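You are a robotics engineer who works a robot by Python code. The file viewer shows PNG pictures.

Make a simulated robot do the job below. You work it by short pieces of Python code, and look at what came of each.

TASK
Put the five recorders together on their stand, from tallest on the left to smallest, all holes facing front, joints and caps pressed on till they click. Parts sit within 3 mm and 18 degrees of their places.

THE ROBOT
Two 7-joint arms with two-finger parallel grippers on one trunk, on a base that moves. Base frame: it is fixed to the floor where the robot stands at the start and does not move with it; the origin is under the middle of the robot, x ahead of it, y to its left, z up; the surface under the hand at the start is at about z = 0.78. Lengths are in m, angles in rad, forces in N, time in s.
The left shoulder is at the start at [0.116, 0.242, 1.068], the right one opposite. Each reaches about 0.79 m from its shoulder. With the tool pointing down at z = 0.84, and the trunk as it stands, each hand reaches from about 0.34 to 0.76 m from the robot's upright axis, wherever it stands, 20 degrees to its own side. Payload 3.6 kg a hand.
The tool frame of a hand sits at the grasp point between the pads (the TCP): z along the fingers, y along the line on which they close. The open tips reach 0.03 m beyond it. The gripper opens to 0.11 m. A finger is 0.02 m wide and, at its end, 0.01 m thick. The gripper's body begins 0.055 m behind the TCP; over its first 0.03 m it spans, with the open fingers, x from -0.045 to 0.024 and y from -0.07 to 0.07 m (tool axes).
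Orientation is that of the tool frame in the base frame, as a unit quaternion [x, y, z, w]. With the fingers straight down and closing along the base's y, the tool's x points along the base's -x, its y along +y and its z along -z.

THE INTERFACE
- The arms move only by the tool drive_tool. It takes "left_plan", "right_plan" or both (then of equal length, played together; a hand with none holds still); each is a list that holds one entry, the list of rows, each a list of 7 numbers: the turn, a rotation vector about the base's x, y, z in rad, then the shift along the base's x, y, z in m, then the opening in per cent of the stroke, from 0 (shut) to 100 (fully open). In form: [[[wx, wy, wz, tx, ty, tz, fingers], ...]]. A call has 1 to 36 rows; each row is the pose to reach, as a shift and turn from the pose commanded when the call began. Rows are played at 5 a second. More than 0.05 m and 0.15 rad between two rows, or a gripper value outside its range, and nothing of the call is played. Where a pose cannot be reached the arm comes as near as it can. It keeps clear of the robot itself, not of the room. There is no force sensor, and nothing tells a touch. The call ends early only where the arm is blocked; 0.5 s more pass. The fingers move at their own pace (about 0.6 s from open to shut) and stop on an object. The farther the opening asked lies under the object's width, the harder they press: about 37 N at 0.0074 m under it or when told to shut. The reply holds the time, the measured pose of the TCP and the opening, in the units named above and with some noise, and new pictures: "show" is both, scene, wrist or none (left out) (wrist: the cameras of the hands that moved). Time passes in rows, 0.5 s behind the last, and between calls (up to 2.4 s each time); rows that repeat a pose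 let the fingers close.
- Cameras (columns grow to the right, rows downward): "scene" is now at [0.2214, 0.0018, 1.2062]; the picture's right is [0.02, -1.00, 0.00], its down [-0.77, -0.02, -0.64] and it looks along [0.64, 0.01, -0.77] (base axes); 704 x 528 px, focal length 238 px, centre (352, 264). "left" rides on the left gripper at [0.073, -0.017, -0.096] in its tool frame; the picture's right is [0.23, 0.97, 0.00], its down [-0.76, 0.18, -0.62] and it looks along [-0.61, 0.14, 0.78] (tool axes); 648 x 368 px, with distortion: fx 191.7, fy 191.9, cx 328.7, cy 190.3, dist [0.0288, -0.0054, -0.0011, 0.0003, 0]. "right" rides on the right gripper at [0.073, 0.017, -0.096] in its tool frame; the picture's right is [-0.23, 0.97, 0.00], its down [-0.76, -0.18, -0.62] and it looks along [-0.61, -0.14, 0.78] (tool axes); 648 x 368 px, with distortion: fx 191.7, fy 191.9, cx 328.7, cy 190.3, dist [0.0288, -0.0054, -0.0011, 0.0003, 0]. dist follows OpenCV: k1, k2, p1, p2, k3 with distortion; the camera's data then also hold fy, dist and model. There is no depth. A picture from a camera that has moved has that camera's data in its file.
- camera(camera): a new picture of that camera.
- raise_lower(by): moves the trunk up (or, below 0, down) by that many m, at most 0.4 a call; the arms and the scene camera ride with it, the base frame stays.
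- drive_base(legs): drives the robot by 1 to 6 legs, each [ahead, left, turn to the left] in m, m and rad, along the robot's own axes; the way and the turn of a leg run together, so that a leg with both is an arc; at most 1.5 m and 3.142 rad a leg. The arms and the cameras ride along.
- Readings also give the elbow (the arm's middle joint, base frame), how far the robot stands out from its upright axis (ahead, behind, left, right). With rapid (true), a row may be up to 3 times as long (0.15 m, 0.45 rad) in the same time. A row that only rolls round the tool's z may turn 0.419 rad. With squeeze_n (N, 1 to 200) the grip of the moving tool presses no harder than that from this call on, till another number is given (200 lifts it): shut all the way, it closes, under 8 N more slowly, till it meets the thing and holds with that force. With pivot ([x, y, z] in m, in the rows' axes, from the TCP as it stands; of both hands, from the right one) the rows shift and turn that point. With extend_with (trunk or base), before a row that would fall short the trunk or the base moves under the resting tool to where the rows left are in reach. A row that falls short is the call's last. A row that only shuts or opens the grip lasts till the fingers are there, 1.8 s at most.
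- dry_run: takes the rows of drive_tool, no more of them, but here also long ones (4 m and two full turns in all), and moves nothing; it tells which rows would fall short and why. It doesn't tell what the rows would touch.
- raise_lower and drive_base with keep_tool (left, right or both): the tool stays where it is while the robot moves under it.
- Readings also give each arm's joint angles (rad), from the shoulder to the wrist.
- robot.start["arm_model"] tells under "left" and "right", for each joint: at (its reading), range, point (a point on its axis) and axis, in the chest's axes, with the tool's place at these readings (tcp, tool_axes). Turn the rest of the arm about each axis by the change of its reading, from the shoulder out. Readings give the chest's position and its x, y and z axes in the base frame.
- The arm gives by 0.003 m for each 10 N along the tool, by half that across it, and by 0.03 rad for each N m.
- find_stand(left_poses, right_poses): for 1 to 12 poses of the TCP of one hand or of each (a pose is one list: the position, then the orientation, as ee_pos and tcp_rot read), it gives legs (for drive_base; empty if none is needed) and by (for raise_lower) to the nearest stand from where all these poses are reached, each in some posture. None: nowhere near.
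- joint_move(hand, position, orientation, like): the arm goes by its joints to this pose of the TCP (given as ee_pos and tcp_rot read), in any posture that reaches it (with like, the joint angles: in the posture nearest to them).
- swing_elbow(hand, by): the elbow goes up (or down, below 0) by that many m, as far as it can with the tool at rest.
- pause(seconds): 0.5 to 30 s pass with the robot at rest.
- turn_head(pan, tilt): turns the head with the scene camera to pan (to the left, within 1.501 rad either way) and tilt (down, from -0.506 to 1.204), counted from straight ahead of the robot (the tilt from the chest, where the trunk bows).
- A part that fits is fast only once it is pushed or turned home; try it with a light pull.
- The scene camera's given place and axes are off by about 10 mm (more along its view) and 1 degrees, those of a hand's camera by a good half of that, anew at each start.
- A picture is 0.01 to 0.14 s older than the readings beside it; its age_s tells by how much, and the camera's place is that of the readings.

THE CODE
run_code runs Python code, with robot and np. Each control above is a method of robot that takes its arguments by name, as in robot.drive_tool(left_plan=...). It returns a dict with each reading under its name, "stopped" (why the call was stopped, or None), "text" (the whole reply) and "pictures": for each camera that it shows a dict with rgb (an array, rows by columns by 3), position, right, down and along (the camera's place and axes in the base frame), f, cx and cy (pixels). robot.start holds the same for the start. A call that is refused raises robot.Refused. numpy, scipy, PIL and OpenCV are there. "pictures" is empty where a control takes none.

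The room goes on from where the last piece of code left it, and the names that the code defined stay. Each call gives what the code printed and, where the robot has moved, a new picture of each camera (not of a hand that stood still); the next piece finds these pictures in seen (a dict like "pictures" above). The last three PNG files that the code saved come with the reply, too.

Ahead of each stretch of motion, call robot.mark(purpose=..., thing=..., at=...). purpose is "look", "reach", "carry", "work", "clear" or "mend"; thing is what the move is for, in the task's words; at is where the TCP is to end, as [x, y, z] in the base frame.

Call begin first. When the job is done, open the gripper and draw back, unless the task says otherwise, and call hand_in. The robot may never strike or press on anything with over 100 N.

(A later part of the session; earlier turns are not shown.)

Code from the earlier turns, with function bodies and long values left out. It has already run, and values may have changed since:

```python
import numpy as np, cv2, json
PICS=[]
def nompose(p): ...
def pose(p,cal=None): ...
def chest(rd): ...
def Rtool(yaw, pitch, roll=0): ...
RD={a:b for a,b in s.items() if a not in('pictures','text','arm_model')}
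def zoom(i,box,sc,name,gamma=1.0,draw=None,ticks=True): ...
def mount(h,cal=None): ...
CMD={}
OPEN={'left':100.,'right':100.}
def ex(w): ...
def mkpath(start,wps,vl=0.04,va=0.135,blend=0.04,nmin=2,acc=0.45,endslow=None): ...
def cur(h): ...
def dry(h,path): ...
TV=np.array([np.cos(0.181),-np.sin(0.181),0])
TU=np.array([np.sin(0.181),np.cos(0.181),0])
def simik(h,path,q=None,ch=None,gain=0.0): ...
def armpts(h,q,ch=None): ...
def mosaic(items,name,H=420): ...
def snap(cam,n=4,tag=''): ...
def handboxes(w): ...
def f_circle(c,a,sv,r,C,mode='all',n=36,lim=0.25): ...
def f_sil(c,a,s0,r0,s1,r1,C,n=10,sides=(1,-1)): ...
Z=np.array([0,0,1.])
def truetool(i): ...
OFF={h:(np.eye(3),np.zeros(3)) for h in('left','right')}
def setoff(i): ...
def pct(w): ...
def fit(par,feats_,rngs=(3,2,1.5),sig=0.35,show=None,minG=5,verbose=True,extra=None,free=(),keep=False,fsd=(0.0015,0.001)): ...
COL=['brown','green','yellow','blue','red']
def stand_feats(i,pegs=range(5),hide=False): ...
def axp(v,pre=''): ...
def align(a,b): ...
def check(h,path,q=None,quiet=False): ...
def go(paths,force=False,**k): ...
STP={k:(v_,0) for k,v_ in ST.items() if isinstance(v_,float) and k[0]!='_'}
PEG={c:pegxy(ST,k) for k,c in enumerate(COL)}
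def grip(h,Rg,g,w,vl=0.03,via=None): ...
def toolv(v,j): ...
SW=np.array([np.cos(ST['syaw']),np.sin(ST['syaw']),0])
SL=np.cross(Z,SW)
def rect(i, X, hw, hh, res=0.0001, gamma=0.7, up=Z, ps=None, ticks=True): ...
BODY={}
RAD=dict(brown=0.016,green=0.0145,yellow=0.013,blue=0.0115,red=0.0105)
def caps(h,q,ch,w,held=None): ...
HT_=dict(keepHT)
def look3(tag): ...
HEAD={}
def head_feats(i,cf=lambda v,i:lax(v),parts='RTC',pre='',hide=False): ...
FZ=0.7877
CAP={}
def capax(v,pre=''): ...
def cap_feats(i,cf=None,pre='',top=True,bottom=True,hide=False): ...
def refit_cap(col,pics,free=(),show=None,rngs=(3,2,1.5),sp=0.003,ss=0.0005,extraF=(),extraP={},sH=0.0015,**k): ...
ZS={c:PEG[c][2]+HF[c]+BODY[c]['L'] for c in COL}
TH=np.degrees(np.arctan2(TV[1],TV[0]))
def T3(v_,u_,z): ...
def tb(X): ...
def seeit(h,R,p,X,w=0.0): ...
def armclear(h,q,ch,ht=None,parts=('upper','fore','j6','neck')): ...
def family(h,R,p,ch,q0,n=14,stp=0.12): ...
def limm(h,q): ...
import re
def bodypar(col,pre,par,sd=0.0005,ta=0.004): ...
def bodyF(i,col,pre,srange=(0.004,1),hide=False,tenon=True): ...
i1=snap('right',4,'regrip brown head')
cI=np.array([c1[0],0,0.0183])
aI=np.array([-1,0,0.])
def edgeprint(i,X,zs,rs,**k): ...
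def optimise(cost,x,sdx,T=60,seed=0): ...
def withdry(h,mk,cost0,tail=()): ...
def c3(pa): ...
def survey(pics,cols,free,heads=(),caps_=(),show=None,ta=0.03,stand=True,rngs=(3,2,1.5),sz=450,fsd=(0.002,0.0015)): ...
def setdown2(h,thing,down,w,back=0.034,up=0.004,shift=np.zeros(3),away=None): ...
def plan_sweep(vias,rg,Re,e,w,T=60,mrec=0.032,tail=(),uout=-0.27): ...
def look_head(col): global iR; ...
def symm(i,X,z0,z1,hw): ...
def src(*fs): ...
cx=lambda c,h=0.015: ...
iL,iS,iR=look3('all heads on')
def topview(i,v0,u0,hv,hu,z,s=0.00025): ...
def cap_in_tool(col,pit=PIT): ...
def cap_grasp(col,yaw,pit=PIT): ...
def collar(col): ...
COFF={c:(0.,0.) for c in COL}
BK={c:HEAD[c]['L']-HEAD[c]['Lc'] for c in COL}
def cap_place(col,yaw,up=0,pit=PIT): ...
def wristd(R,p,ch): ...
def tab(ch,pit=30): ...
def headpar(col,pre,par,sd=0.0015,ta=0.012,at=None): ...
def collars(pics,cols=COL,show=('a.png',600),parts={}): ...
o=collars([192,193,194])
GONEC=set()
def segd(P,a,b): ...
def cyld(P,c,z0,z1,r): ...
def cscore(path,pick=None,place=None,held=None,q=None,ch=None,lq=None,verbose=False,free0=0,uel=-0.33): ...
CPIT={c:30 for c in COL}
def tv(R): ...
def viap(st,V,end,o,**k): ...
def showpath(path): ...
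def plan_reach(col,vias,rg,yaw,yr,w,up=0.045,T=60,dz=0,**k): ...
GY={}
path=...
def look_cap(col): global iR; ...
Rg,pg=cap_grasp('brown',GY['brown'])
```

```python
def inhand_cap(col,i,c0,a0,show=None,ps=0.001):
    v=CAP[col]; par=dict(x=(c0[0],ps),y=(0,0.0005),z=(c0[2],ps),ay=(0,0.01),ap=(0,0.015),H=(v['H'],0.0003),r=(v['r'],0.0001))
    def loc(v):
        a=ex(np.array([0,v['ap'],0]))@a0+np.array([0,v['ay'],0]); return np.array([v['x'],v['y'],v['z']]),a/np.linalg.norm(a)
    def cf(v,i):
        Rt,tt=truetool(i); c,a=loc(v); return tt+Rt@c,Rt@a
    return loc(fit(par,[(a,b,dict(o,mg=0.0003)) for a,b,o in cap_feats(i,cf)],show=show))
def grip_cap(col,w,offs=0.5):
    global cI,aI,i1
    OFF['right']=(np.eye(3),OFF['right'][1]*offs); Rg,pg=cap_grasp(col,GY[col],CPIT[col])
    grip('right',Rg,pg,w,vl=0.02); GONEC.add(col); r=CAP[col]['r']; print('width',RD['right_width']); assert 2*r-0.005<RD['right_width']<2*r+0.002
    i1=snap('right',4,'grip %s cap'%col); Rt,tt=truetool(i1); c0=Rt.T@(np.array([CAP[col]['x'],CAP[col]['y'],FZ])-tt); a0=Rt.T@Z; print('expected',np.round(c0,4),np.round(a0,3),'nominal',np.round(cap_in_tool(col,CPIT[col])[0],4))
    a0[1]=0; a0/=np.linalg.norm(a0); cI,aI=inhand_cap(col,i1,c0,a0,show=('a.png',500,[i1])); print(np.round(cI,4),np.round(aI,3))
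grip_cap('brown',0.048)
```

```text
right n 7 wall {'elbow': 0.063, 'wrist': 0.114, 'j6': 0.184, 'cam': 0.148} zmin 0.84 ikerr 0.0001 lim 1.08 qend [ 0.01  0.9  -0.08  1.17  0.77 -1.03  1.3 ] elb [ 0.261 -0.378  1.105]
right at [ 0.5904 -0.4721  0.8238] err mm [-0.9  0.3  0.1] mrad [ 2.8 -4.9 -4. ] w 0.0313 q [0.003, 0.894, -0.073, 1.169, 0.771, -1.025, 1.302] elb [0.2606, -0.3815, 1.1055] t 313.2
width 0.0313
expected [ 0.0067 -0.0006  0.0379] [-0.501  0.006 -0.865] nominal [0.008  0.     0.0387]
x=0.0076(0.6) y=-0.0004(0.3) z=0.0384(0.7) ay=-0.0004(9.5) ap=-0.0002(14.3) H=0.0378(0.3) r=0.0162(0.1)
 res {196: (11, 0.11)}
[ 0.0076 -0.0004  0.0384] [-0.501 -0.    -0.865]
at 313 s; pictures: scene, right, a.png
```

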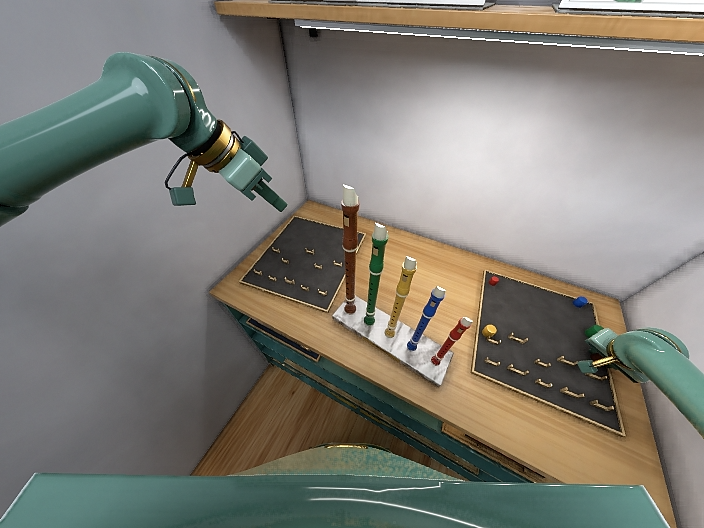

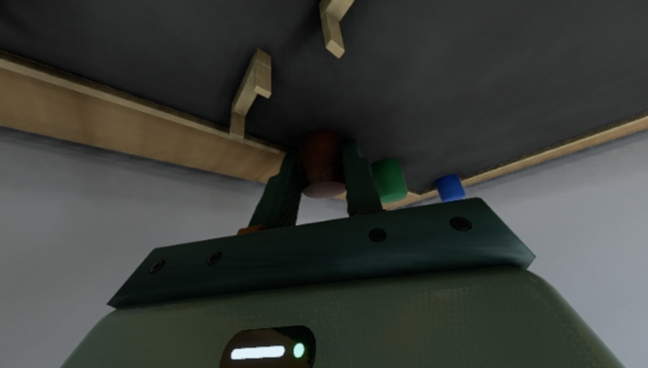

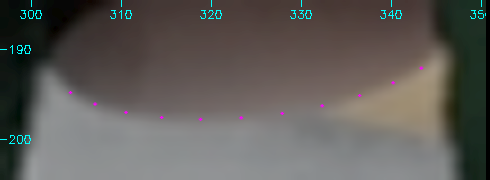

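```python
for c in('green','blue'):
    refit_cap(c,[195,196],rngs=(5,3,2,1.5),sp=0.003,ss=0.0006,sH=0.0015,show=('b.png' if c=='green' else 'c.png',400,[195,196])); print(c,tb(cx(c)))
BK.update(brown=0.035,green=0.031,yellow=0.028,blue=0.0245,red=0.021)
def visfrac(C,X,R,p,w,q,ch):
    c=(C-p)@R; x=(X-p)@R; d=x-c; occ=np.zeros(len(X),bool)
    for lo,hi in handboxes(w)+[(np.array([-0.05,-0.05,-0.26]),np.array([0.05,0.05,-0.12])),(np.array([0.055,-0.045,-0.135]),np.array([0.10,0.045,-0.08]))]:
        t1=(lo-c)/d; t2=(hi-c)/d; tn=np.minimum(t1,t2).max(1); tf=np.maximum(t1,t2).min(1); occ|=(tn<tf)&(tn<1)&(tf>0)
    K=caps('right',q,ch,w)
    for k in('upper','fore','j6'):
        for n in range(len(X)): occ[n]|=segd(np.linspace(C,X[n],30),K[k][0],K[k][1]).min()<K[k][2]-0.005
    return ''.join('x' if a else 'o' for a in occ)
def views(col,yaws,ch=None,cams=None):
    ch=chest(RD) if ch is None else ch; cams=cams or [pose(PICS[snap('scene',1)])[1],pose(PICS[snap('left',1)])[1]]; r=CAP[col]['r']
    for y in yaws:
        R,p=cap_place(col,y,BK[col]+0.007,CPIT[col]); q=simik('right',[(R,p,0)]*6,np.array([1.0,1.0,-0.8,1.8,1.2,-1.5,0.5]),ch)[-1][0]; s=''
        for C in cams:
            T=collar(col); d=C-T; d[2]=0; rt=np.cross(Z,d)/np.linalg.norm(d); B=T+Z*(BK[col]+0.007)
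            s+='  | '+visfrac(C,np.array([T-rt*r,T+rt*r,B-rt*r+Z*0.003,B+rt*r+Z*0.003,B-rt*r+Z*0.025,B+rt*r+Z*0.025]),R,p,2*r,q,ch)
        print(y,s,np.round(q,2),tb(armpts('right',q,ch)['elbow']))
views('brown',range(0,106,15))
```

```text
x=0.6741(0.6) y=-0.4876(0.7) z=0.7876(0.4) H=0.0336(0.4) r=0.0147(0.4)
 res {195: (22, 0.26), 196: (22, 0.29)}
green [ 0.751 -0.358  0.803]
x=0.7799(0.9) y=-0.4815(0.4) z=0.7877(0.3) H=0.0264(0.3) r=0.0126(0.1)
 res {195: (46, 0.14), 196: (27, 0.08)}
blue [ 0.854 -0.333  0.803]
0   | oooxxx  | ooooxo [ 1.25  0.73 -0.85  1.98  1.7  -1.59  1.1 ] [ 0.497 -0.186  1.227]
15   | oxxxxx  | ooooxo [ 1.82  0.15 -1.38  1.64  2.08 -2.29  2.43] [0.484 0.003 1.367]
30   | ooxxxx  | ooooxo [ 1.62  0.17 -1.14  1.72  2.   -2.42  2.21] [ 0.494 -0.003  1.311]
45   | oxxxxx  | ooooox [ 1.6   0.25 -1.12  1.76  1.92 -2.21  1.81] [ 0.502 -0.026  1.307]
60   | ooxoxo  | ooooox [ 1.52  0.28 -1.01  1.77  1.91 -2.16  1.47] [ 0.504 -0.036  1.283]
75   | ooxoxo  | ooooox [ 1.48  0.3  -0.95  1.73  1.96 -2.08  1.12] [ 0.505 -0.045  1.273]
90   | ooxoxx  | ooooox [ 1.48  0.32 -0.94  1.66  2.05 -2.01  0.78] [ 0.507 -0.051  1.274]
105   | ooxoox  | ooooox [ 1.5   0.32 -0.96  1.55  2.18 -1.99  0.45] [ 0.507 -0.05   1.28 ]
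at 313 s; pictures: b.png, c.png
```

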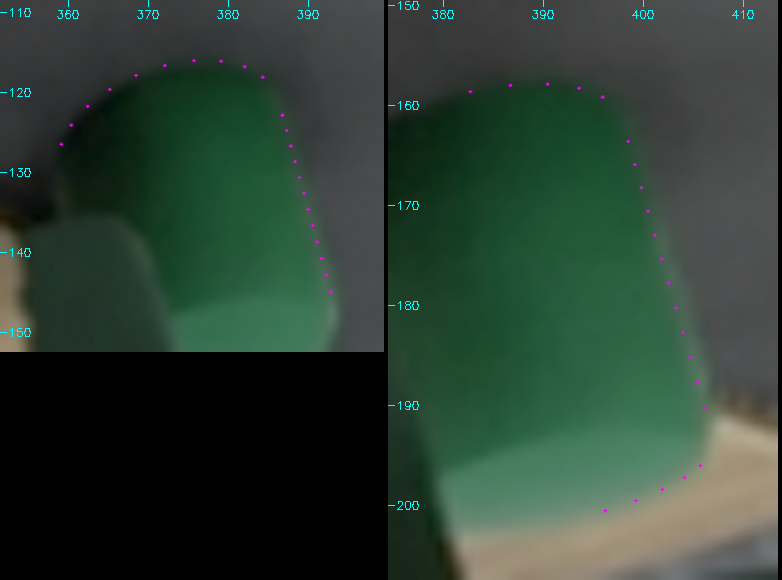

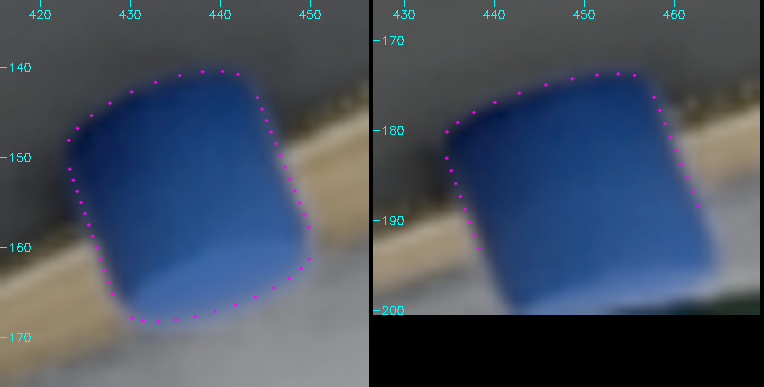

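```python
def cap_target(col,yaw,up):
    R=Rtool(TH+yaw,CPIT[col]); R=align(R@aI,Z)@R; return R,collar(col)+Z*up-R@(cI*[1,0,1])
PY={}
def plan_cap(col,vias,rg,yaw,yr,T=60,gap=0.007,lift=0.045,**k):
    OFF['right']=(np.eye(3),np.zeros(3)); st=cur('right'); x0=np.r_[np.ravel(vias),yaw].astype(float); rg=np.r_[np.ravel(rg),yr].astype(float); up=BK[col]+gap
    def mk(x):
        x=np.clip(x,x0-rg,x0+rg); R,p=cap_target(col,x[-1],up)
        W=([(st[0],st[1]+Z*lift,0)] if lift else [])+[(Rtool(TH+a[3],a[4]),T3(*a[:3]),0) for a in x[:-1].reshape(-1,5)]+[(R,p+Z*0.016,0),(R,p,0)]
        return mkpath(st,W,blend=0.03,endslow=0.3)
    def full(pa): return pa+[(pa[-1][0],pa[-1][1]-Z*(up+0.004)*f,0) for f in(0.5,1)]
    best=[1e9]
    def cost(x):
        pa=full(mk(x)); c=cscore(pa,place=col,held=col,**k)
        if c<best[0]:
            t=dry('right',pa)
            if t!='every row is in reach': m=re.search(r'row (\d+)',t); c+=200+5*(len(pa)-int(m.group(1)) if m else 0)
            best[0]=min(best[0],c)
        return c
    x=np.clip(optimise(cost,x0,rg*0.6,T),x0-rg,x0+rg); pa=mk(x); cscore(full(pa),place=col,held=col,verbose=True,**k); print(dry('right',full(pa))); PY[col]=x[-1]; showpath(pa); return pa
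def famwall(path,ks,q=None,ch=None):
    ch=chest(RD) if ch is None else ch; o=simik('right',path,q,ch)
    for k in ks:
        Fm=family('right',path[k][0],path[k][1],ch,o[k][0],n=4)
        print(k,'sim elb',tb(o[k][1]),' '.join('%.2f:r%d,w%d'%(armpts('right',q,ch)['elbow'][2],armclear('right',q,ch)*1000,(armpts('right',q,ch)['elbow']@TU+0.473-0.065)*1000) for q in Fm[::2]))
path=plan_cap('brown',[[0.60,-0.12,1.08,5,30],[0.53,0.16,1.255,45,30]],[[0.06,0.06,0.06,20,10],[0.04,0.05,0.02,15,8]],60,6,T=70)
famwall(path,range(2,len(path),3))
```

```text
opt 199 31.1 [0.723, -0.05, 0.954, 9.127, 16.364, 0.583, 0.057, 1.289, 89.563, 39.58, 42.935]
cost 31.1 n 27 {'rec arm': 0.121, 'caps': 0.04, 'wall arm': 0.06, 'shelf': 0.105, 'table': 0.038, 'left': 0.071, 'rec hand': 0.005, 'wall hand': 0.067, 'lim': 0.039} dq 0.14 q [ 1.35  0.23 -0.97  1.83  1.78 -2.27  1.61] elb [ 0.493 -0.027  1.231] prof [99, 99, 99, 99, 99, 99, 99, 99, 99, 99, 99, 99, 99, 99, 99, 99, 99, 99, 99, 75, 53, 20, 5, 67, 62, 47, 37]
every row is in reach
[ 0.667 -0.358  0.834] (np.float64(-35.0), np.float64(30.0)) 0
[ 0.667 -0.353  0.861] (np.float64(-34.3), np.float64(29.8)) 0
[ 0.666 -0.324  0.886] (np.float64(-29.9), np.float64(28.9)) 0
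[ 0.665 -0.288  0.904] (np.float64(-24.6), np.float64(27.7)) 0
[ 0.664 -0.253  0.922] (np.float64(-19.4), np.float64(26.5)) 0
[ 0.663 -0.217  0.94 ] (np.float64(-14.1), np.float64(25.3)) 0
[ 0.663 -0.181  0.958] (np.float64(-8.8), np.float64(24.1)) 0
[ 0.662 -0.146  0.977] (np.float64(-3.5), np.float64(22.8)) 0
[ 0.661 -0.11   0.995] (np.float64(1.7), np.float64(21.6)) 0
[ 0.66  -0.075  1.013] (np.float64(7.1), np.float64(20.6)) 0
[ 0.653 -0.047  1.04 ] (np.float64(13.1), np.float64(21.4)) 0
[ 0.642 -0.025  1.072] (np.float64(19.5), np.float64(23.6)) 0
[ 0.63  -0.004  1.104] (np.float64(25.8), np.float64(25.9)) 0
[0.619 0.017 1.136] (np.float64(32.2), np.float64(28.2)) 0
[0.608 0.038 1.168] (np.float64(38.6), np.float64(30.5)) 0
[0.597 0.06  1.2  ] (np.float64(45.0), np.float64(32.8)) 0
[0.585 0.081 1.231] (np.float64(51.3), np.float64(35.1)) 0
[0.574 0.103 1.262] (np.float64(57.4), np.float64(37.1)) 0
[0.559 0.137 1.276] (np.float64(59.1), np.float64(36.8)) 0
[0.544 0.174 1.277] (np.float64(57.9), np.float64(35.2)) 0
[0.528 0.211 1.279] (np.float64(56.6), np.float64(33.6)) 0
[0.513 0.247 1.28 ] (np.float64(55.4), np.float64(32.0)) 0
[0.501 0.275 1.279] (np.float64(54.5), np.float64(30.7)) 0
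[0.495 0.29  1.272] (np.float64(54.0), np.float64(30.1)) 0
[0.495 0.29  1.265] (np.float64(54.0), np.float64(30.1)) 0
2 sim elb [ 0.318 -0.35   1.131] 1.20:r212,w39 1.17:r208,w43 1.13:r201,w58 1.09:r196,w87 1.05:r191,w127
5 sim elb [ 0.339 -0.344  1.139] 1.21:r159,w46 1.18:r156,w49 1.14:r151,w64 1.09:r145,w95 1.05:r140,w141
8 sim elb [ 0.381 -0.306  1.131] 1.20:r139,w77 1.17:r138,w84 1.13:r136,w102 1.09:r133,w135 1.05:r130,w183
11 sim elb [ 0.416 -0.275  1.14 ] 1.21:r152,w101 1.18:r152,w111 1.14:r152,w133 1.10:r152,w167 1.07:r131,w215
14 sim elb [ 0.45  -0.249  1.168] 1.24:r179,w119 1.21:r179,w134 1.17:r179,w158 1.13:r179,w192 1.11:r149,w226
17 sim elb [ 0.489 -0.197  1.209] 1.28:r214,w161 1.24:r214,w182 1.21:r208,w211 1.18:r169,w242 1.17:r137,w269
20 sim elb [ 0.511 -0.099  1.255] 1.33:r161,w264 1.29:r161,w284 1.25:r161,w309 1.23:r141,w335 1.21:r114,w356
23 sim elb [ 0.499 -0.021  1.277] 1.36:r119,w349 1.32:r119,w366 1.28:r119,w387 1.24:r115,w409 1.22:r87,w428
at 313 s; pictures: scene
```

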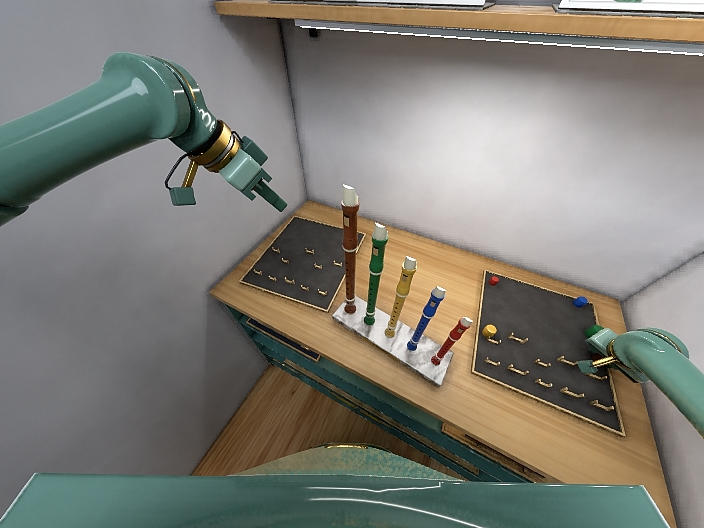

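```python
path=plan_cap('brown',[[0.535,0.17,1.268,50,30]],[[0.03,0.04,0.015,10,5]],58,4,T=30)
famwall(path,range(2,len(path),3))
```

```text
opt 95 51.3 [0.572, 0.208, 1.234, 35.246, 26.974, 66.985]
cost 51.3 n 26 {'rec arm': 0.062, 'caps': 0.04, 'wall arm': 0.047, 'shelf': 0.129, 'table': 0.038, 'left': 0.081, 'rec hand': 0.002, 'wall hand': 0.067, 'lim': 0.028} dq 0.17 q [ 1.15  0.09 -0.7   1.82  1.83 -2.57  1.51] elb [0.464 0.001 1.178] prof [99, 99, 99, 99, 99, 99, 99, 99, 99, 96, 87, 87, 95, 92, 87, 86, 84, 70, 63, 39, 14, 1, 67, 62, 46, 37]
every row is in reach
[ 0.667 -0.358  0.834] (np.float64(-35.0), np.float64(30.0)) 0
[ 0.666 -0.354  0.861] (np.float64(-34.4), np.float64(30.0)) 0
[ 0.661 -0.327  0.89 ] (np.float64(-30.9), np.float64(29.9)) 0
[ 0.655 -0.295  0.912] (np.float64(-26.6), np.float64(29.7)) 0
[ 0.649 -0.262  0.934] (np.float64(-22.3), np.float64(29.5)) 0
[ 0.643 -0.229  0.956] (np.float64(-17.9), np.float64(29.4)) 0
[ 0.638 -0.197  0.978] (np.float64(-13.6), np.float64(29.2)) 0
[ 0.632 -0.164  1.001] (np.float64(-9.3), np.float64(29.0)) 0
[ 0.626 -0.131  1.023] (np.float64(-4.9), np.float64(28.8)) 0
[ 0.62  -0.098  1.045] (np.float64(-0.6), np.float64(28.6)) 0
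[ 0.614 -0.066  1.067] (np.float64(3.7), np.float64(28.4)) 0
[ 0.608 -0.033  1.089] (np.float64(8.1), np.float64(28.3)) 0
[ 0.602 -0.     1.112] (np.float64(12.4), np.float64(28.1)) 0
[0.597 0.032 1.134] (np.float64(16.7), np.float64(27.9)) 0
[0.591 0.065 1.156] (np.float64(21.0), np.float64(27.7)) 0
[0.585 0.098 1.178] (np.float64(25.4), np.float64(27.5)) 0
[0.579 0.131 1.2  ] (np.float64(29.7), np.float64(27.4)) 0
[0.573 0.163 1.222] (np.float64(34.0), np.float64(27.2)) 0
[0.566 0.196 1.244] (np.float64(38.6), np.float64(27.1)) 0
[0.548 0.228 1.26 ] (np.float64(45.3), np.float64(27.7)) 0
[0.525 0.256 1.27 ] (np.float64(52.9), np.float64(28.8)) 0
[0.507 0.277 1.275] (np.float64(58.8), np.float64(29.6)) 0
[0.497 0.289 1.272] (np.float64(62.0), np.float64(30.1)) 0
[0.497 0.289 1.265] (np.float64(62.0), np.float64(30.1)) 0
2 sim elb [ 0.312 -0.355  1.134] 1.20:r215,w35 1.18:r209,w38 1.13:r202,w53 1.09:r196,w82 1.05:r191,w124
5 sim elb [ 0.319 -0.364  1.154] 1.24:r169,w29 1.20:r164,w30 1.15:r157,w43 1.10:r149,w75 1.05:r141,w122
8 sim elb [ 0.354 -0.346  1.156] 1.23:r147,w45 1.20:r147,w48 1.16:r147,w62 1.10:r145,w93 1.06:r139,w143
11 sim elb [ 0.41  -0.289  1.148] 1.22:r137,w91 1.19:r137,w100 1.15:r137,w118 1.10:r137,w151 1.06:r136,w196
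14 sim elb [ 0.47  -0.209  1.173] 1.25:r133,w164 1.21:r133,w178 1.17:r133,w198 1.14:r133,w222
17 sim elb [ 0.504 -0.119  1.221] 1.29:r137,w251 1.25:r137,w268 1.22:r137,w288 1.20:r133,w307
20 sim elb [ 0.497 -0.031  1.242] 1.31:r127,w332 1.27:r127,w354 1.24:r127,w377 1.22:r104,w396
23 sim elb [0.481 0.002 1.225] 1.29:r113,w363 1.26:r113,w386 1.22:r98,w410
at 313 s; pictures: scene
```

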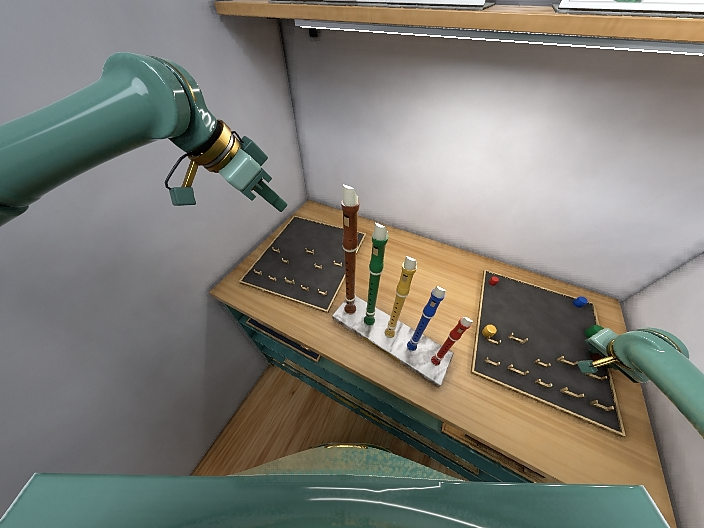

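```python
path=plan_cap('brown',[[0.65,-0.08,1.035,6,25],[0.565,0.14,1.268,56,33]],[[0.01,0.02,0.01,5,3],[0.01,0.02,0.008,6,3]],56,2,T=15)
def cap_hover(col,path):
    global iL,iS,iR
    R,p=cap_target(col,PY[col],0); robot.mark(purpose='carry',thing='%s cap'%col,at=[float(a) for a in p])
    go({'right':path}); assert RD['right_width']>0.015,'lost it'
    iL,iS,iR=look3('hover %s cap'%col)
    mosaic([rect(i,collar(col)+Z*BK[col]*0.8,0.024,0.05,0.00011) for i in(iR,iL,iS)],'b.png')
```

```text
opt 35 31.2 [0.649, -0.068, 1.024, 0.823, 24.61, 0.569, 0.166, 1.279, 49.557, 34.462, 56.775]
cost 31.2 n 27 {'rec arm': 0.092, 'caps': 0.04, 'wall arm': 0.059, 'shelf': 0.114, 'table': 0.038, 'left': 0.074, 'rec hand': 0.005, 'wall hand': 0.067, 'lim': 0.039} dq 0.15 q [ 1.25  0.17 -0.85  1.83  1.8  -2.41  1.58] elb [ 0.482 -0.014  1.205] prof [99, 99, 99, 99, 99, 99, 99, 99, 99, 89, 79, 81, 91, 99, 99, 99, 99, 99, 95, 79, 50, 19, 5, 67, 62, 46, 37]
every row is in reach
[ 0.667 -0.358  0.834] (np.float64(-35.0), np.float64(30.0)) 0
[ 0.666 -0.354  0.86 ] (np.float64(-34.5), np.float64(29.9)) 0
[ 0.665 -0.326  0.886] (np.float64(-31.1), np.float64(29.4)) 0
[ 0.663 -0.292  0.904] (np.float64(-26.8), np.float64(28.8)) 0
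[ 0.66  -0.258  0.923] (np.float64(-22.5), np.float64(28.1)) 0
[ 0.658 -0.223  0.941] (np.float64(-18.3), np.float64(27.5)) 0
[ 0.656 -0.189  0.96 ] (np.float64(-14.0), np.float64(26.9)) 0
[ 0.654 -0.154  0.978] (np.float64(-9.7), np.float64(26.2)) 0
[ 0.652 -0.12   0.997] (np.float64(-5.5), np.float64(25.6)) 0
[ 0.65  -0.086  1.016] (np.float64(-1.2), np.float64(25.0)) 0
[ 0.644 -0.055  1.039] (np.float64(3.8), np.float64(25.2)) 0
[ 0.635 -0.029  1.067] (np.float64(9.3), np.float64(26.2)) 0
[ 0.626 -0.004  1.096] (np.float64(14.8), np.float64(27.3)) 0
[0.617 0.022 1.124] (np.float64(20.3), np.float64(28.5)) 0
[0.608 0.048 1.152] (np.float64(25.8), np.float64(29.6)) 0
[0.599 0.073 1.18 ] (np.float64(31.3), np.float64(30.8)) 0
[0.59  0.099 1.209] (np.float64(36.8), np.float64(31.9)) 0
[0.581 0.124 1.237] (np.float64(42.3), np.float64(33.0)) 0
[0.572 0.151 1.264] (np.float64(47.7), np.float64(34.0)) 0
[0.556 0.183 1.277] (np.float64(51.2), np.float64(33.7)) 0
[0.536 0.217 1.278] (np.float64(53.0), np.float64(32.5)) 0
[0.517 0.251 1.28 ] (np.float64(54.8), np.float64(31.4)) 0
[0.503 0.277 1.278] (np.float64(56.1), np.float64(30.5)) 0
[0.496 0.29  1.272] (np.float64(56.8), np.float64(30.1)) 0
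[0.496 0.29  1.265] (np.float64(56.8), np.float64(30.1)) 0
at 313 s; pictures: scene
```

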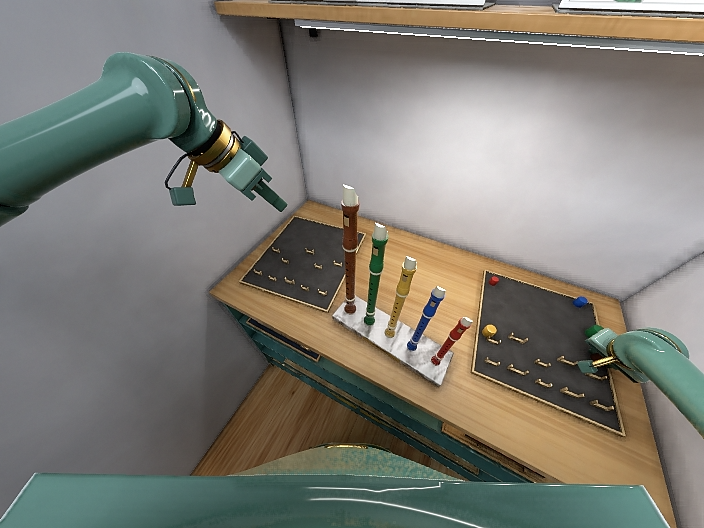

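```python
cap_hover('brown',path)
```

```text
right n 25 wall {'elbow': 0.056, 'wrist': 0.114, 'j6': 0.186, 'cam': 0.148} zmin 0.85 ikerr 0.0001 lim 0.39 qend [ 1.4   0.18 -0.86  1.77  1.94 -2.44  1.64] elb [ 0.482 -0.099  1.248]
right at [0.5403 0.1949 1.2675] err mm [ 0.7 -0.9  2.2] mrad [-2.   4.  -0.5] w 0.031 q [1.403, 0.182, -0.864, 1.773, 1.939, -2.428, 1.641] elb [0.4845, -0.1008, 1.2527] t 319.4
[199, 200, 201]
at 319 s; pictures: scene, right, b.png
```

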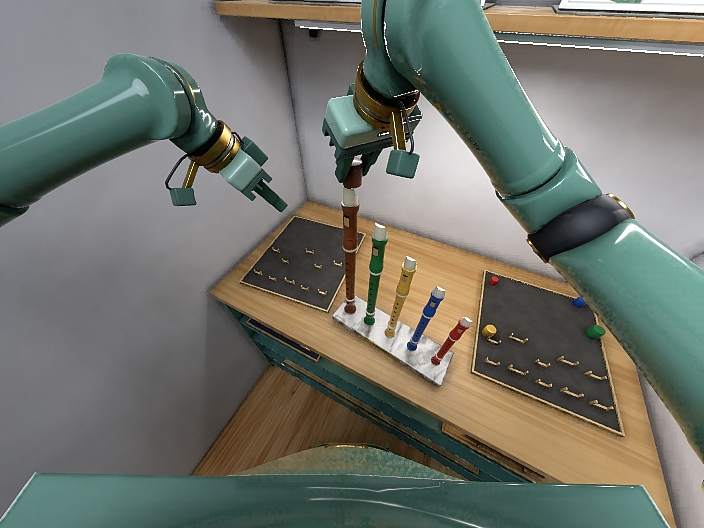

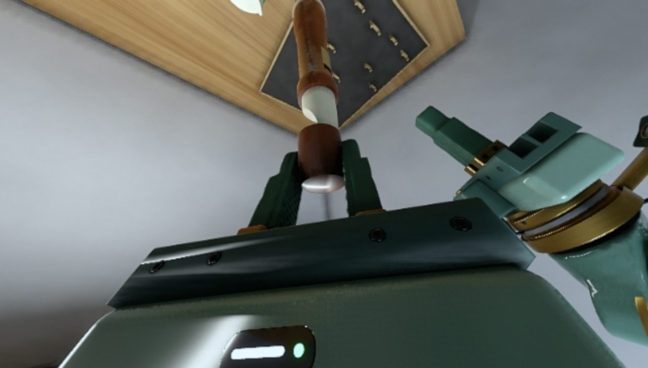

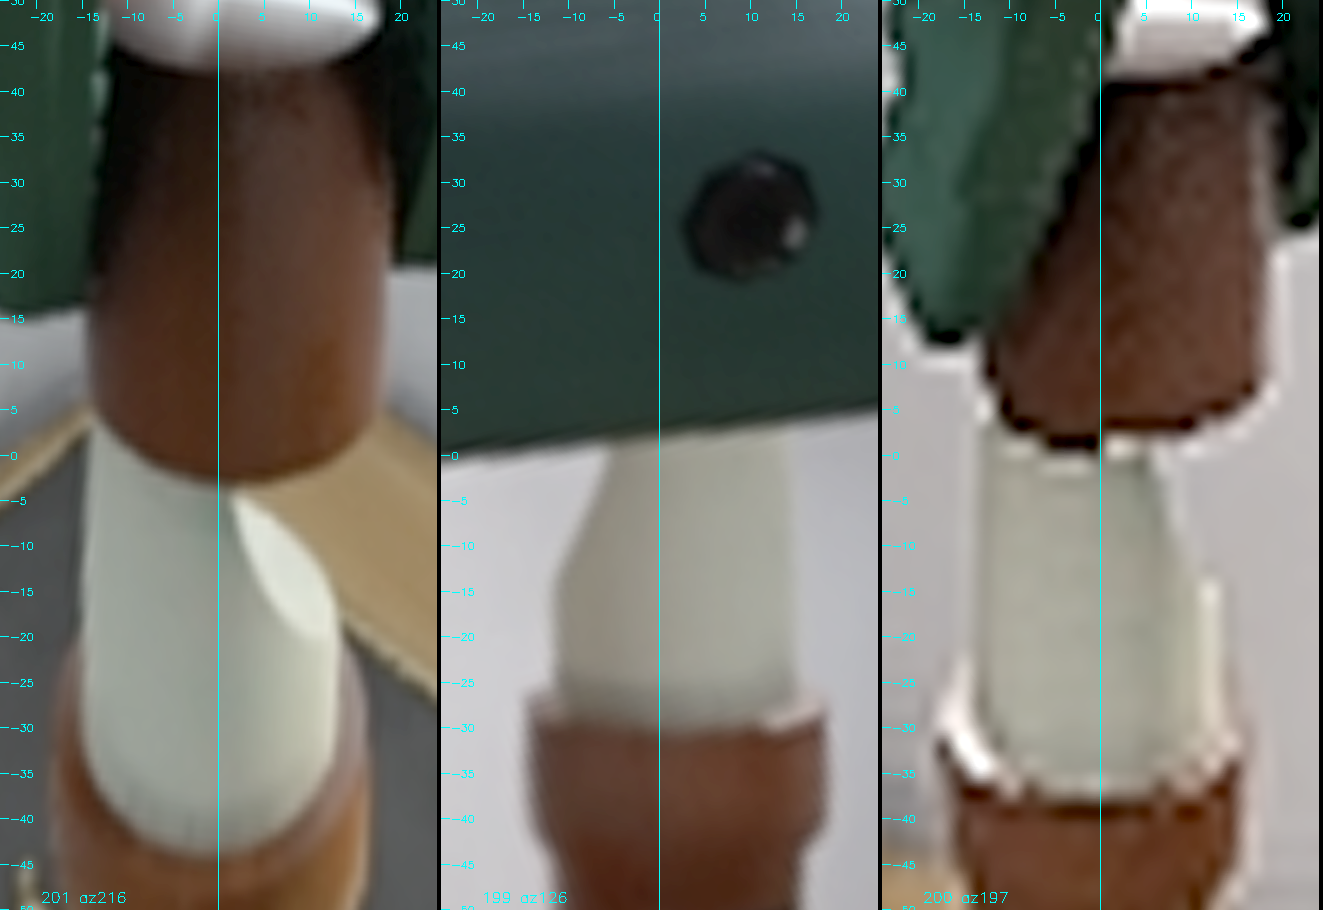

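```python
def collarF(i,pre='h',tube=True,wt=1):
    g=lambda v,k:v[pre+k]; cf=lambda v:(lambda c,a:(c,a))(*axp(v,pre)); F=[]; k=lambda v:g(v,'Lc')/0.1164
    F.append((i,lambda v,C,i:f_sil(*cf(v),-0.0085*k(v),g(v,'rc'),-0.003*k(v),g(v,'rc'),C,5),dict(rs=0.8,wt=wt)))
    F.append((i,lambda v,C,i:f_sil(*cf(v),0.004*k(v),g(v,'rb'),0.010*k(v),g(v,'rb'),C,5),dict(rs=0.8,wt=wt)))
    F.append((i,lambda v,C,i:f_circle(*cf(v),0,g(v,'rb') if (C-cf(v)[0])[2]>0.3*np.linalg.norm((C-cf(v)[0])[:2]) else g(v,'rc'),C,'near',24,0.4),dict(rs=0.8,wt=wt)))
    if tube: F.append((i,lambda v,C,i:f_sil(*cf(v),-0.64*g(v,'Lc'),g(v,'rt'),-0.30*g(v,'Lc'),g(v,'rt'),C,12),dict(wt=wt)))
    return F
def capjoint(col,pics,rsd=0.0003,zs=0.001,show='a.png',sz=420,anchor=True,cappics=None):
    iH=pics[0]; Rt,tt=truetool(iH); c0=tt+Rt@(cI*[1,0,1]); a0=Rt@aI; H=HEAD[col]; T=collar(col)
    par=dict(cx=(c0[0],0.004),cy=(c0[1],0.004),cz=(c0[2],0.004),cax=(a0[0],0.03),cay=(a0[1],0.03),cH=(CAP[col]['H'],0.0003),cr=(CAP[col]['r'],0.0001))
    par.update(hx=(T[0],0.002),hy=(T[1],0.002),hz=(T[2],zs),hax=(0,0.01),hay=(0,0.01),hLc=(H['Lc'],0),hrc=(H['rc'],rsd),hrb=(H['rb'],rsd),hrt=(H['rt'],0.00015)); par.update({k:(STP[k][0],0) for k in STP}); F=[]
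    for i in pics:
        PICS[i].pop('fix',None); sc=PICS[i]['cam']=='scene'; F+=collarF(i,wt=0.6 if sc else 1)
        if cappics is None or i in cappics: F+=[(a,b,dict(o,mg=0.0004 if i==iH else 0.0015,wt=o.get('wt',1)*(0.6 if sc else 1))) for a,b,o in cap_feats(i,lambda v,i:capax(v,'c'),'c')]
        if anchor and i!=iH: F+=stand_feats(i,[],True)
    def ex_(v):
        Rt,tt=toolv(v,iH); c,a=capax(v,'c'); return np.r_[(Rt.T@(c-tt)-cI*[1,0.5,1])/np.array([0.0007,0.0004,0.0007]),(Rt.T@a-aI)/0.012]
    v=fit(par,F,free=tuple(pics),keep=True,extra=ex_,show=(show,sz,list(pics)),fsd=(0.004,0.002),verbose=False,rngs=(6,3,2,1.5))
    c,a=capax(v,'c'); T,al=axp(v,'h'); tip=T+al*BK[col]; d=c-tip; Rt,tt=truetool(iH); f=pose(PICS[iH])[1]-T; f[2]=0; f/=np.linalg.norm(f); rt=np.cross(Z,f)
    print('cap-tip w,l,z',np.round(np.array([d@SW,d@SL,d[2]])*1000,2),'| rt,near',np.round(np.array([d@rt,d@f])*1000,2),'tilt cap',np.round(np.array([a@SW,a@SL])*1000,1),'head',np.round(np.array([al@SW,al@SL])*1000,1))
    print(' collar-peg',np.round(np.array([(T-PEG[col])@SW,(T-PEG[col])@SL,T[2]-collar(col)[2]])*1000,2),'inhand',np.round(Rt.T@(c-tt),4),'r',{k:round(v[k]*1000,2) for k in('hrc','hrb','hrt','cr','cH')})
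    print(' pert',{i:[round(float(v['_%d_%d'%(i,k)])*1000,1) for k in range(6)] for i in pics})
    return dict(c=c,a=a,T=tip,al=al,d=d,v=v,iH=iH,C=T,rt=rt,f=f)
J=capjoint('brown',[iR,iL,iS])
for i in(iR,iL,iS): edgeprint(i,J['C'],[-0.06,-0.045,-0.008,-0.005,-0.003,0.004,0.007,0.010,0.047,0.05,0.053,0.056],[HEAD['brown']['rt']]*2+[.0168]*3+[.0135]*3+[.0162]*4,rng=0.004)
```

```text
cap-tip w,l,z [ 2.73 -0.51  1.66] | rt,near [ 2.52 -1.17] tilt cap [ 1.2 -5.2] head [8.6 3.3]
 collar-peg [ 0.38 -0.36  1.33] inhand [ 0.0108 -0.0003  0.0399] r {'hrc': np.float64(16.61), 'hrb': np.float64(13.45), 'hrt': np.float64(14.02), 'cr': np.float64(16.15), 'cH': np.float64(37.62)}
 pert {201: [1.5, 0.6, -0.5, 1.7, 0.2, -3.4], 199: [-1.6, -3.4, -0.4, -0.6, 0.6, -0.7], 200: [-0.3, 1.2, -1.3, -0.9, -1.0, 1.7]}
201 rt.SW 0.815 rt.SL -0.579 D 0.118
   z  -60.0  centre  -1.88  half  15.54   g  46  36
   z  -45.0  centre  -0.43  half  14.19   g  24  36
   z   -8.0  centre   2.12  half  14.93   g  46  31
   z   -5.0  centre  -0.03  half  13.23   g  56  65
   z   -3.0  centre  -0.05  half  13.45   g  54  66
   z    4.0  centre   0.17  half  13.58   g  51  72
   z    7.0  centre   0.10  half  13.75   g  68 109
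   z   10.0  centre  -0.10  half  13.40   g  75  85
   z   47.0  centre   3.12  half  16.32   g   9  42
   z   50.0  centre   3.20  half  16.25   g  13  46
   z   53.0  centre   3.50  half  16.05   g  13  34
   z   56.0  centre   3.67  half  15.93   g  17  19
199 rt.SW -0.601 rt.SL -0.799 D 0.241
   z  -60.0  centre   0.45  half  13.91   g  75  59
   z  -45.0  centre   0.40  half  14.06   g  77  68
   z   -8.0  centre   0.07  half  16.62   g  86  77
   z   -5.0  centre   0.02  half  16.57   g  89  87
   z   -3.0  centre   0.05  half  16.60   g  85  77
   z    4.0  centre  -0.20  half  13.30   g  64  30
   z    7.0  centre  -0.28  half  13.28   g  57  22
   z   10.0  centre  -0.23  half  13.32   g  52  19
   z   47.0  centre  -0.03  half  12.88   g   0   4
   z   50.0  centre  -1.35  half  13.60   g   0  28
   z   53.0  centre  -2.08  half  14.48   g   0  16
   z   56.0  centre   1.07  half  14.13   g   0  18
200 rt.SW 0.568 rt.SL -0.823 D 0.369
   z  -60.0  centre  -0.80  half  14.01   g  82  84
   z  -45.0  centre  -0.98  half  13.79   g  96  82
   z   -8.0  centre  -0.18  half  16.32   g  75 117
   z   -5.0  centre   1.27  half  16.23   g 140  47
   z   -3.0  centre   0.02  half  15.58   g 127  35
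   z    4.0  centre   0.27  half  13.62   g  68  44
   z    7.0  centre  -1.03  half  12.38   g  34  37
   z   10.0  centre  -1.03  half  12.33   g  28  43
   z   47.0  centre  -0.53  half  19.62   g  34 133
   z   50.0  centre   1.90  half  17.35   g  18 136
   z   53.0  centre   1.60  half  15.95   g  20  42
   z   56.0  centre   2.47  half  17.42   g  18  54
at 319 s; pictures: a.png
```

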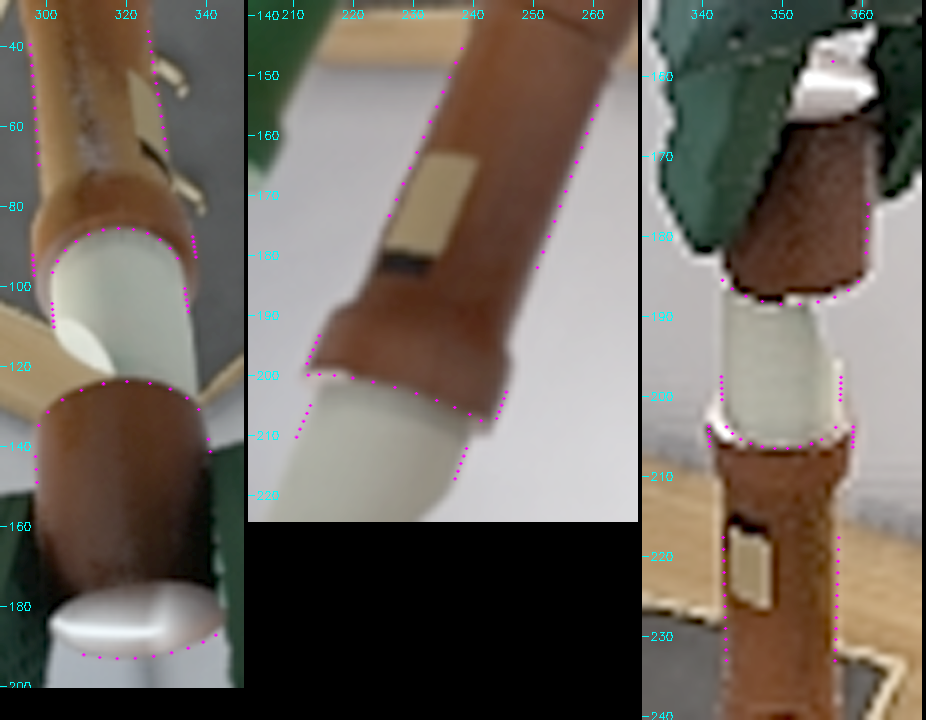

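```python
ps=pose(PICS[199]); d0=nompose(PICS[192]); d1=nompose(PICS[199]); print((d1[1]-d0[1])*1000)
mosaic([rect(192,J['C']+Z*0.005,0.024,0.03,0.0001,ps=ps),rect(199,J['C']+Z*0.005,0.024,0.03,0.0001,ps=ps)],'a.png')
ps=pose(PICS[200])
mosaic([rect(193,J['C']+Z*0.03-SW*0.0,0.024,0.045,0.00011,ps=ps),rect(200,J['C']+Z*0.03,0.024,0.045,0.00011,ps=ps),rect(201,J['C']+Z*0.02,0.024,0.055,0.00011)],'b.png')
mosaic([zoom(196,(285,110,360,210),6,None,0.5),zoom(201,(285,110,360,210),6,None,0.6)],'c.png')
```

```text
[-0.1  0.2  0. ]
at 319 s; pictures: a.png, b.png, c.png
```

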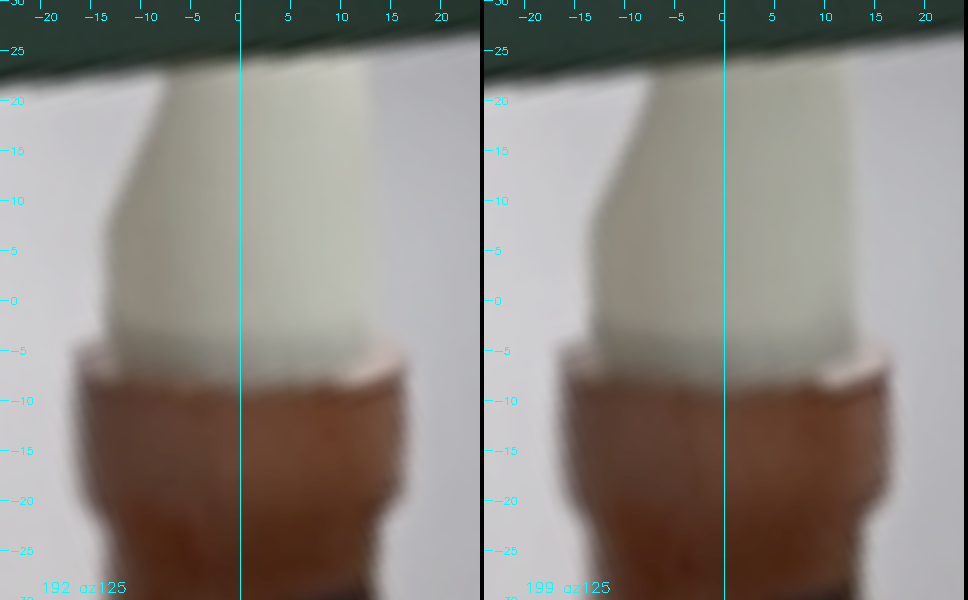

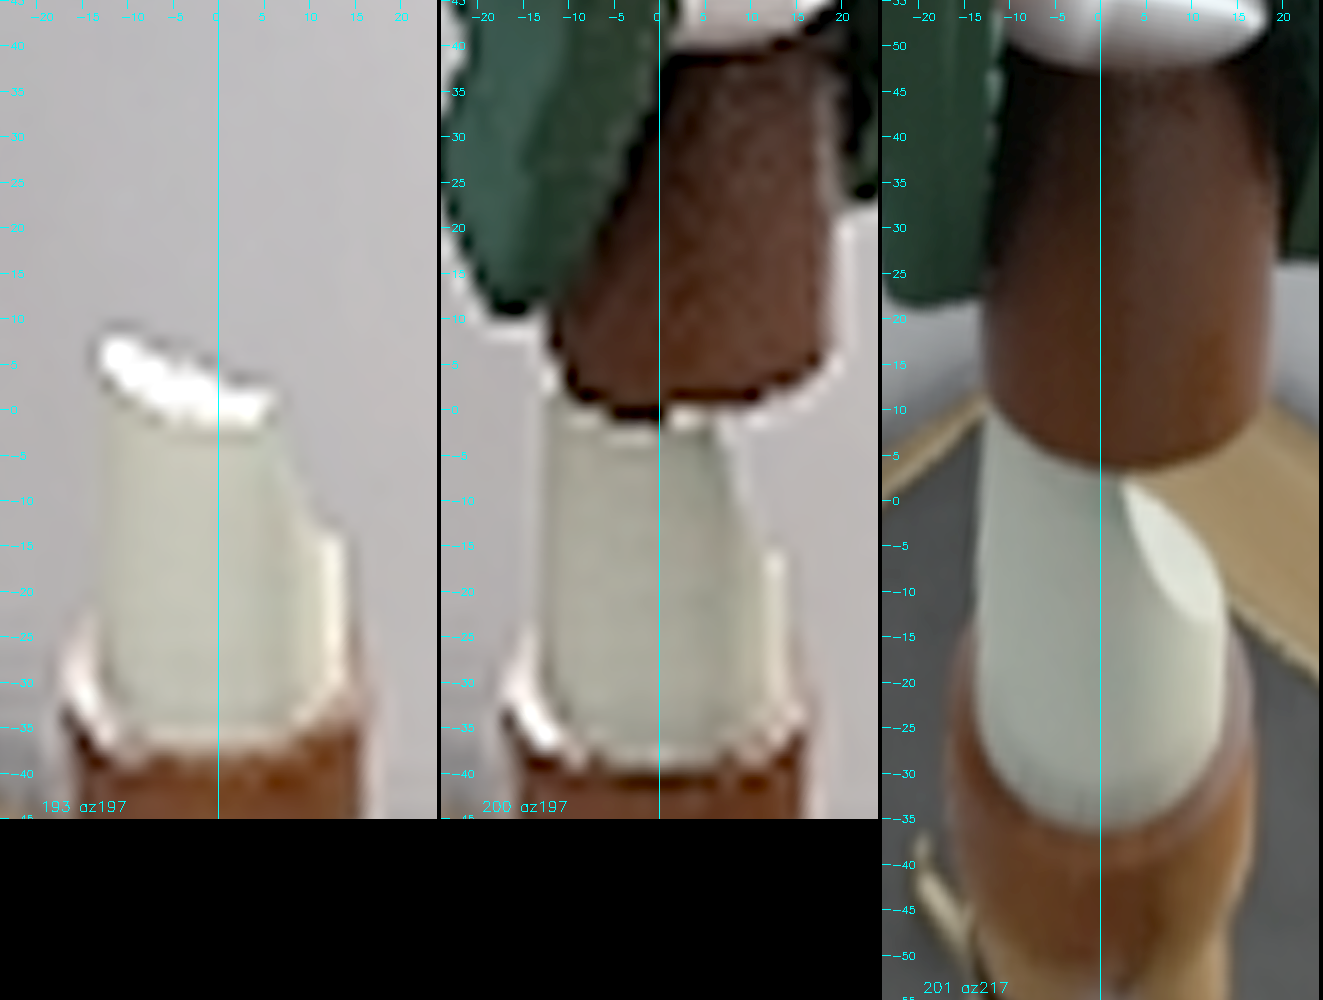

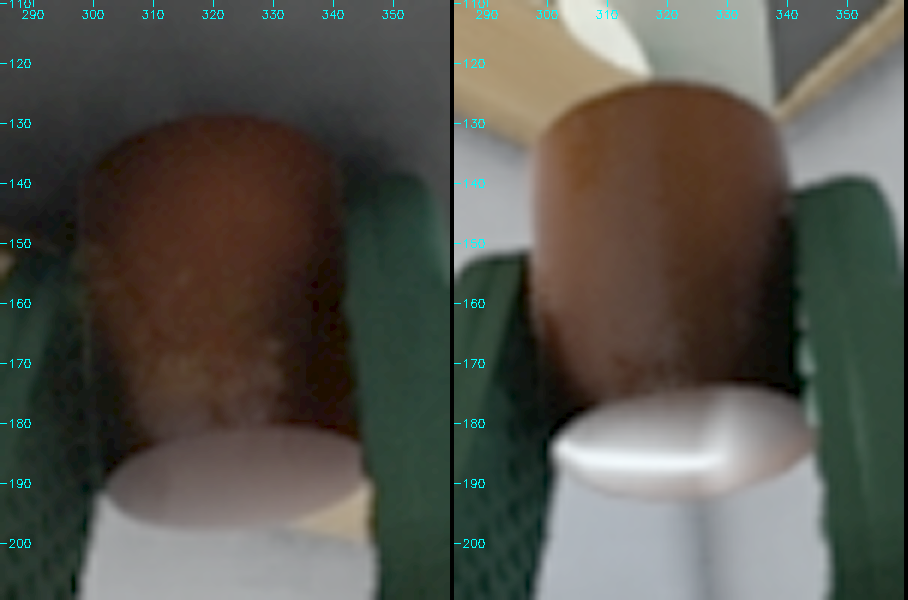

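```python
R0,p0=CMD['left']; Cc=p0+R0@mount('left')[1]; Xb=J['C']+Z*0.05
d=Xb-Cc; ax=np.cross(d,Z); ax/=np.linalg.norm(ax)
for ang in(6,8,10):
    dR=ex(ax*np.radians(ang)); R1=dR@R0; p1=Cc+dR@(p0-Cc)
    print(ang,tb(p1),[seeit('left',R1,p1,X) for X in(J['C']+Z*0.045,J['C']+Z*0.06,collar('green'),collar('yellow'),collar('blue'),collar('red'))])
dR=ex(ax*np.radians(8)); R1=dR@R0; p1=Cc+dR@(p0-Cc)
lp=mkpath(cur('left'),[(R1,p1,OPEN['left'])]); print(len(lp),check('left',lp),dry('left',lp))
ql=simik('left',lp)[-1][0]; A=caps('left',ql,chest(RD),0); B=caps('right',np.array(RD['right_joint angles']),chest(RD),0.032)
print(min(segd(np.linspace(a[0],a[1],6),b[0],b[1]).min()-a[2]-b[2] for a in A.values() for b in B.values()))
```

```text
6 [0.447 0.428 1.201] ['[220, 224]X 0.9mm', '[215, 238]X 0.9mm', '[202, 142] 1.0mm', '[172, 111] 1.0mm', '[147, 84] 1.0mm', '[123, 61] 1.0mm']
8 [0.448 0.428 1.205] ['[224, 216] 1.0mm', '[218, 230]X 0.9mm', '[205, 134] 1.0mm', '[175, 103] 1.0mm', '[150, 75] 1.0mm', '[126, 52] 1.0mm']
10 [0.449 0.427 1.209] ['[227, 209] 1.0mm', '[221, 222]X 1.0mm', '[208, 127] 1.0mm', '[178, 94] 1.0mm', '[152, 66] 1.0mm', '[129, 41] 0.9mm']
left n 4 wall {'elbow': 0.081, 'wrist': 0.21, 'j6': 0.248, 'cam': 0.238} zmin 1.207 ikerr 0.0001 lim 0.65 qend [ 1.47  0.84 -1.19  1.86  1.98 -1.42  0.55] elb [0.209 0.583 1.277]
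4 True every row is in reach
0.08848159676410841
at 319 s; pictures: scene
```

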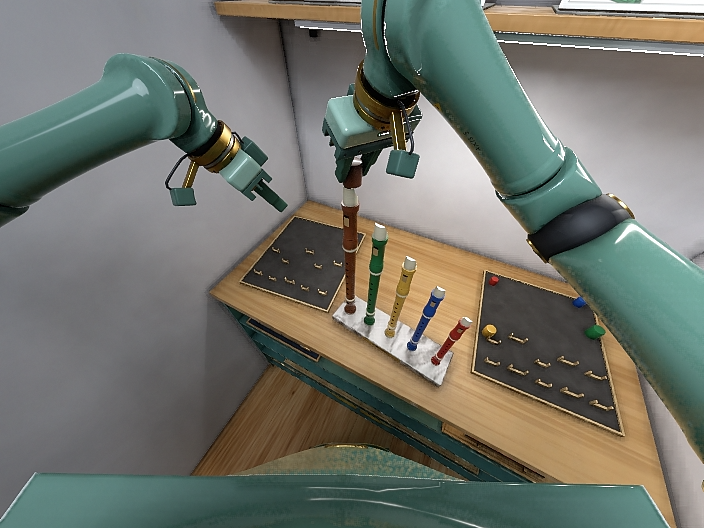

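```python
dR=ex(ax*np.radians(11)); R1=dR@R0; p1=Cc+dR@(p0-Cc)
robot.mark(purpose='look',thing='brown cap',at=[float(a) for a in p1])
go({'left':mkpath(cur('left'),[(R1,p1,OPEN['left'])])})
cI=np.array([0.0105,0,0.0402])
iL,iS,iR=look3('hover brown cap 2')
J=capjoint('brown',[iR,iL,iS],anchor=False)
mosaic([rect(i,J['C']+Z*0.02,0.024,0.05,0.00011) for i in(iR,iL,iS)],'b.png')
for i in(iR,iL): edgeprint(i,J['C'],[-0.06,-0.045,-0.008,-0.005,-0.003,0.004,0.007,0.010,0.043,0.046,0.049,0.052],[HEAD['brown']['rt']]*2+[.0168]*3+[.0135]*3+[.0162]*4,rng=0.004)
```

```text
left n 4 wall {'elbow': 0.079, 'wrist': 0.205, 'j6': 0.244, 'cam': 0.238} zmin 1.206 ikerr 0.0001 lim 0.64 qend [ 1.45  0.85 -1.16  1.87  1.97 -1.38  0.52] elb [0.205 0.586 1.274]
left at [0.5186 0.338  1.2109] err mm [ 0.3 -0.8  0.4] mrad [-2.2  6.1  0.2] w 0.0 q [1.45, 0.852, -1.161, 1.873, 1.979, -1.381, 0.529] elb [0.2042, 0.5847, 1.2738] t 321.4
[202, 203, 204]
cap-tip w,l,z [ 0.91 -2.6   3.21] | rt,near [2.25 1.58] tilt cap [ 6.  -4.7] head [4.5 4.3]
 collar-peg [1.22 0.   0.44] inhand [ 0.0112 -0.0002  0.0403] r {'hrc': np.float64(16.73), 'hrb': np.float64(13.6), 'hrt': np.float64(14.08), 'cr': np.float64(16.14), 'cH': np.float64(37.81)}
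 pert {204: [0.4, 0.5, -0.7, 1.7, -0.6, -1.3], 202: [1.9, -1.0, 0.3, -1.3, 2.5, 0.0], 203: [-2.9, -0.6, -0.8, -0.0, -0.6, -0.0]}
204 rt.SW 0.813 rt.SL -0.582 D 0.121
   z  -60.0  centre  -1.98  half  16.24   g  29  30
   z  -45.0  centre  -0.35  half  14.61   g  26  42
   z   -8.0  centre   2.22  half  15.03   g  49  38
   z   -5.0  centre  -0.08  half  13.38   g  62  54
   z   -3.0  centre   0.02  half  13.83   g  57  53
   z    4.0  centre   0.02  half  13.82   g  51  66
   z    7.0  centre  -0.03  half  13.97   g  60  98
   z   10.0  centre  -0.05  half  13.80   g  78  80
   z   43.0  centre   2.52  half  16.42   g   8  53
   z   46.0  centre   2.15  half  16.25   g   6  29
   z   49.0  centre   2.82  half  16.67   g  12  53
   z   52.0  centre   3.07  half  16.62   g  13  42
202 rt.SW -0.598 rt.SL -0.802 D 0.241
   z  -60.0  centre   0.27  half  14.04   g  77  65
   z  -45.0  centre   0.42  half  14.09   g  78  67
   z   -8.0  centre   0.12  half  16.77   g  88  75
   z   -5.0  centre  -0.00  half  16.60   g  92  69
   z   -3.0  centre   0.10  half  16.75   g  83  64
   z    4.0  centre  -0.20  half  13.40   g  59  26
   z    7.0  centre  -0.28  half  13.38   g  51  21
   z   10.0  centre  -0.25  half  13.45   g  51  19
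   z   43.0  centre   1.35  half  16.05   g  80  79
   z   46.0  centre   1.32  half  15.97   g  80  82
   z   49.0  centre   1.30  half  16.00   g  73  71
   z   52.0  centre   1.25  half  15.95   g  70  68
at 321 s; pictures: scene, left, a.png, b.png
```

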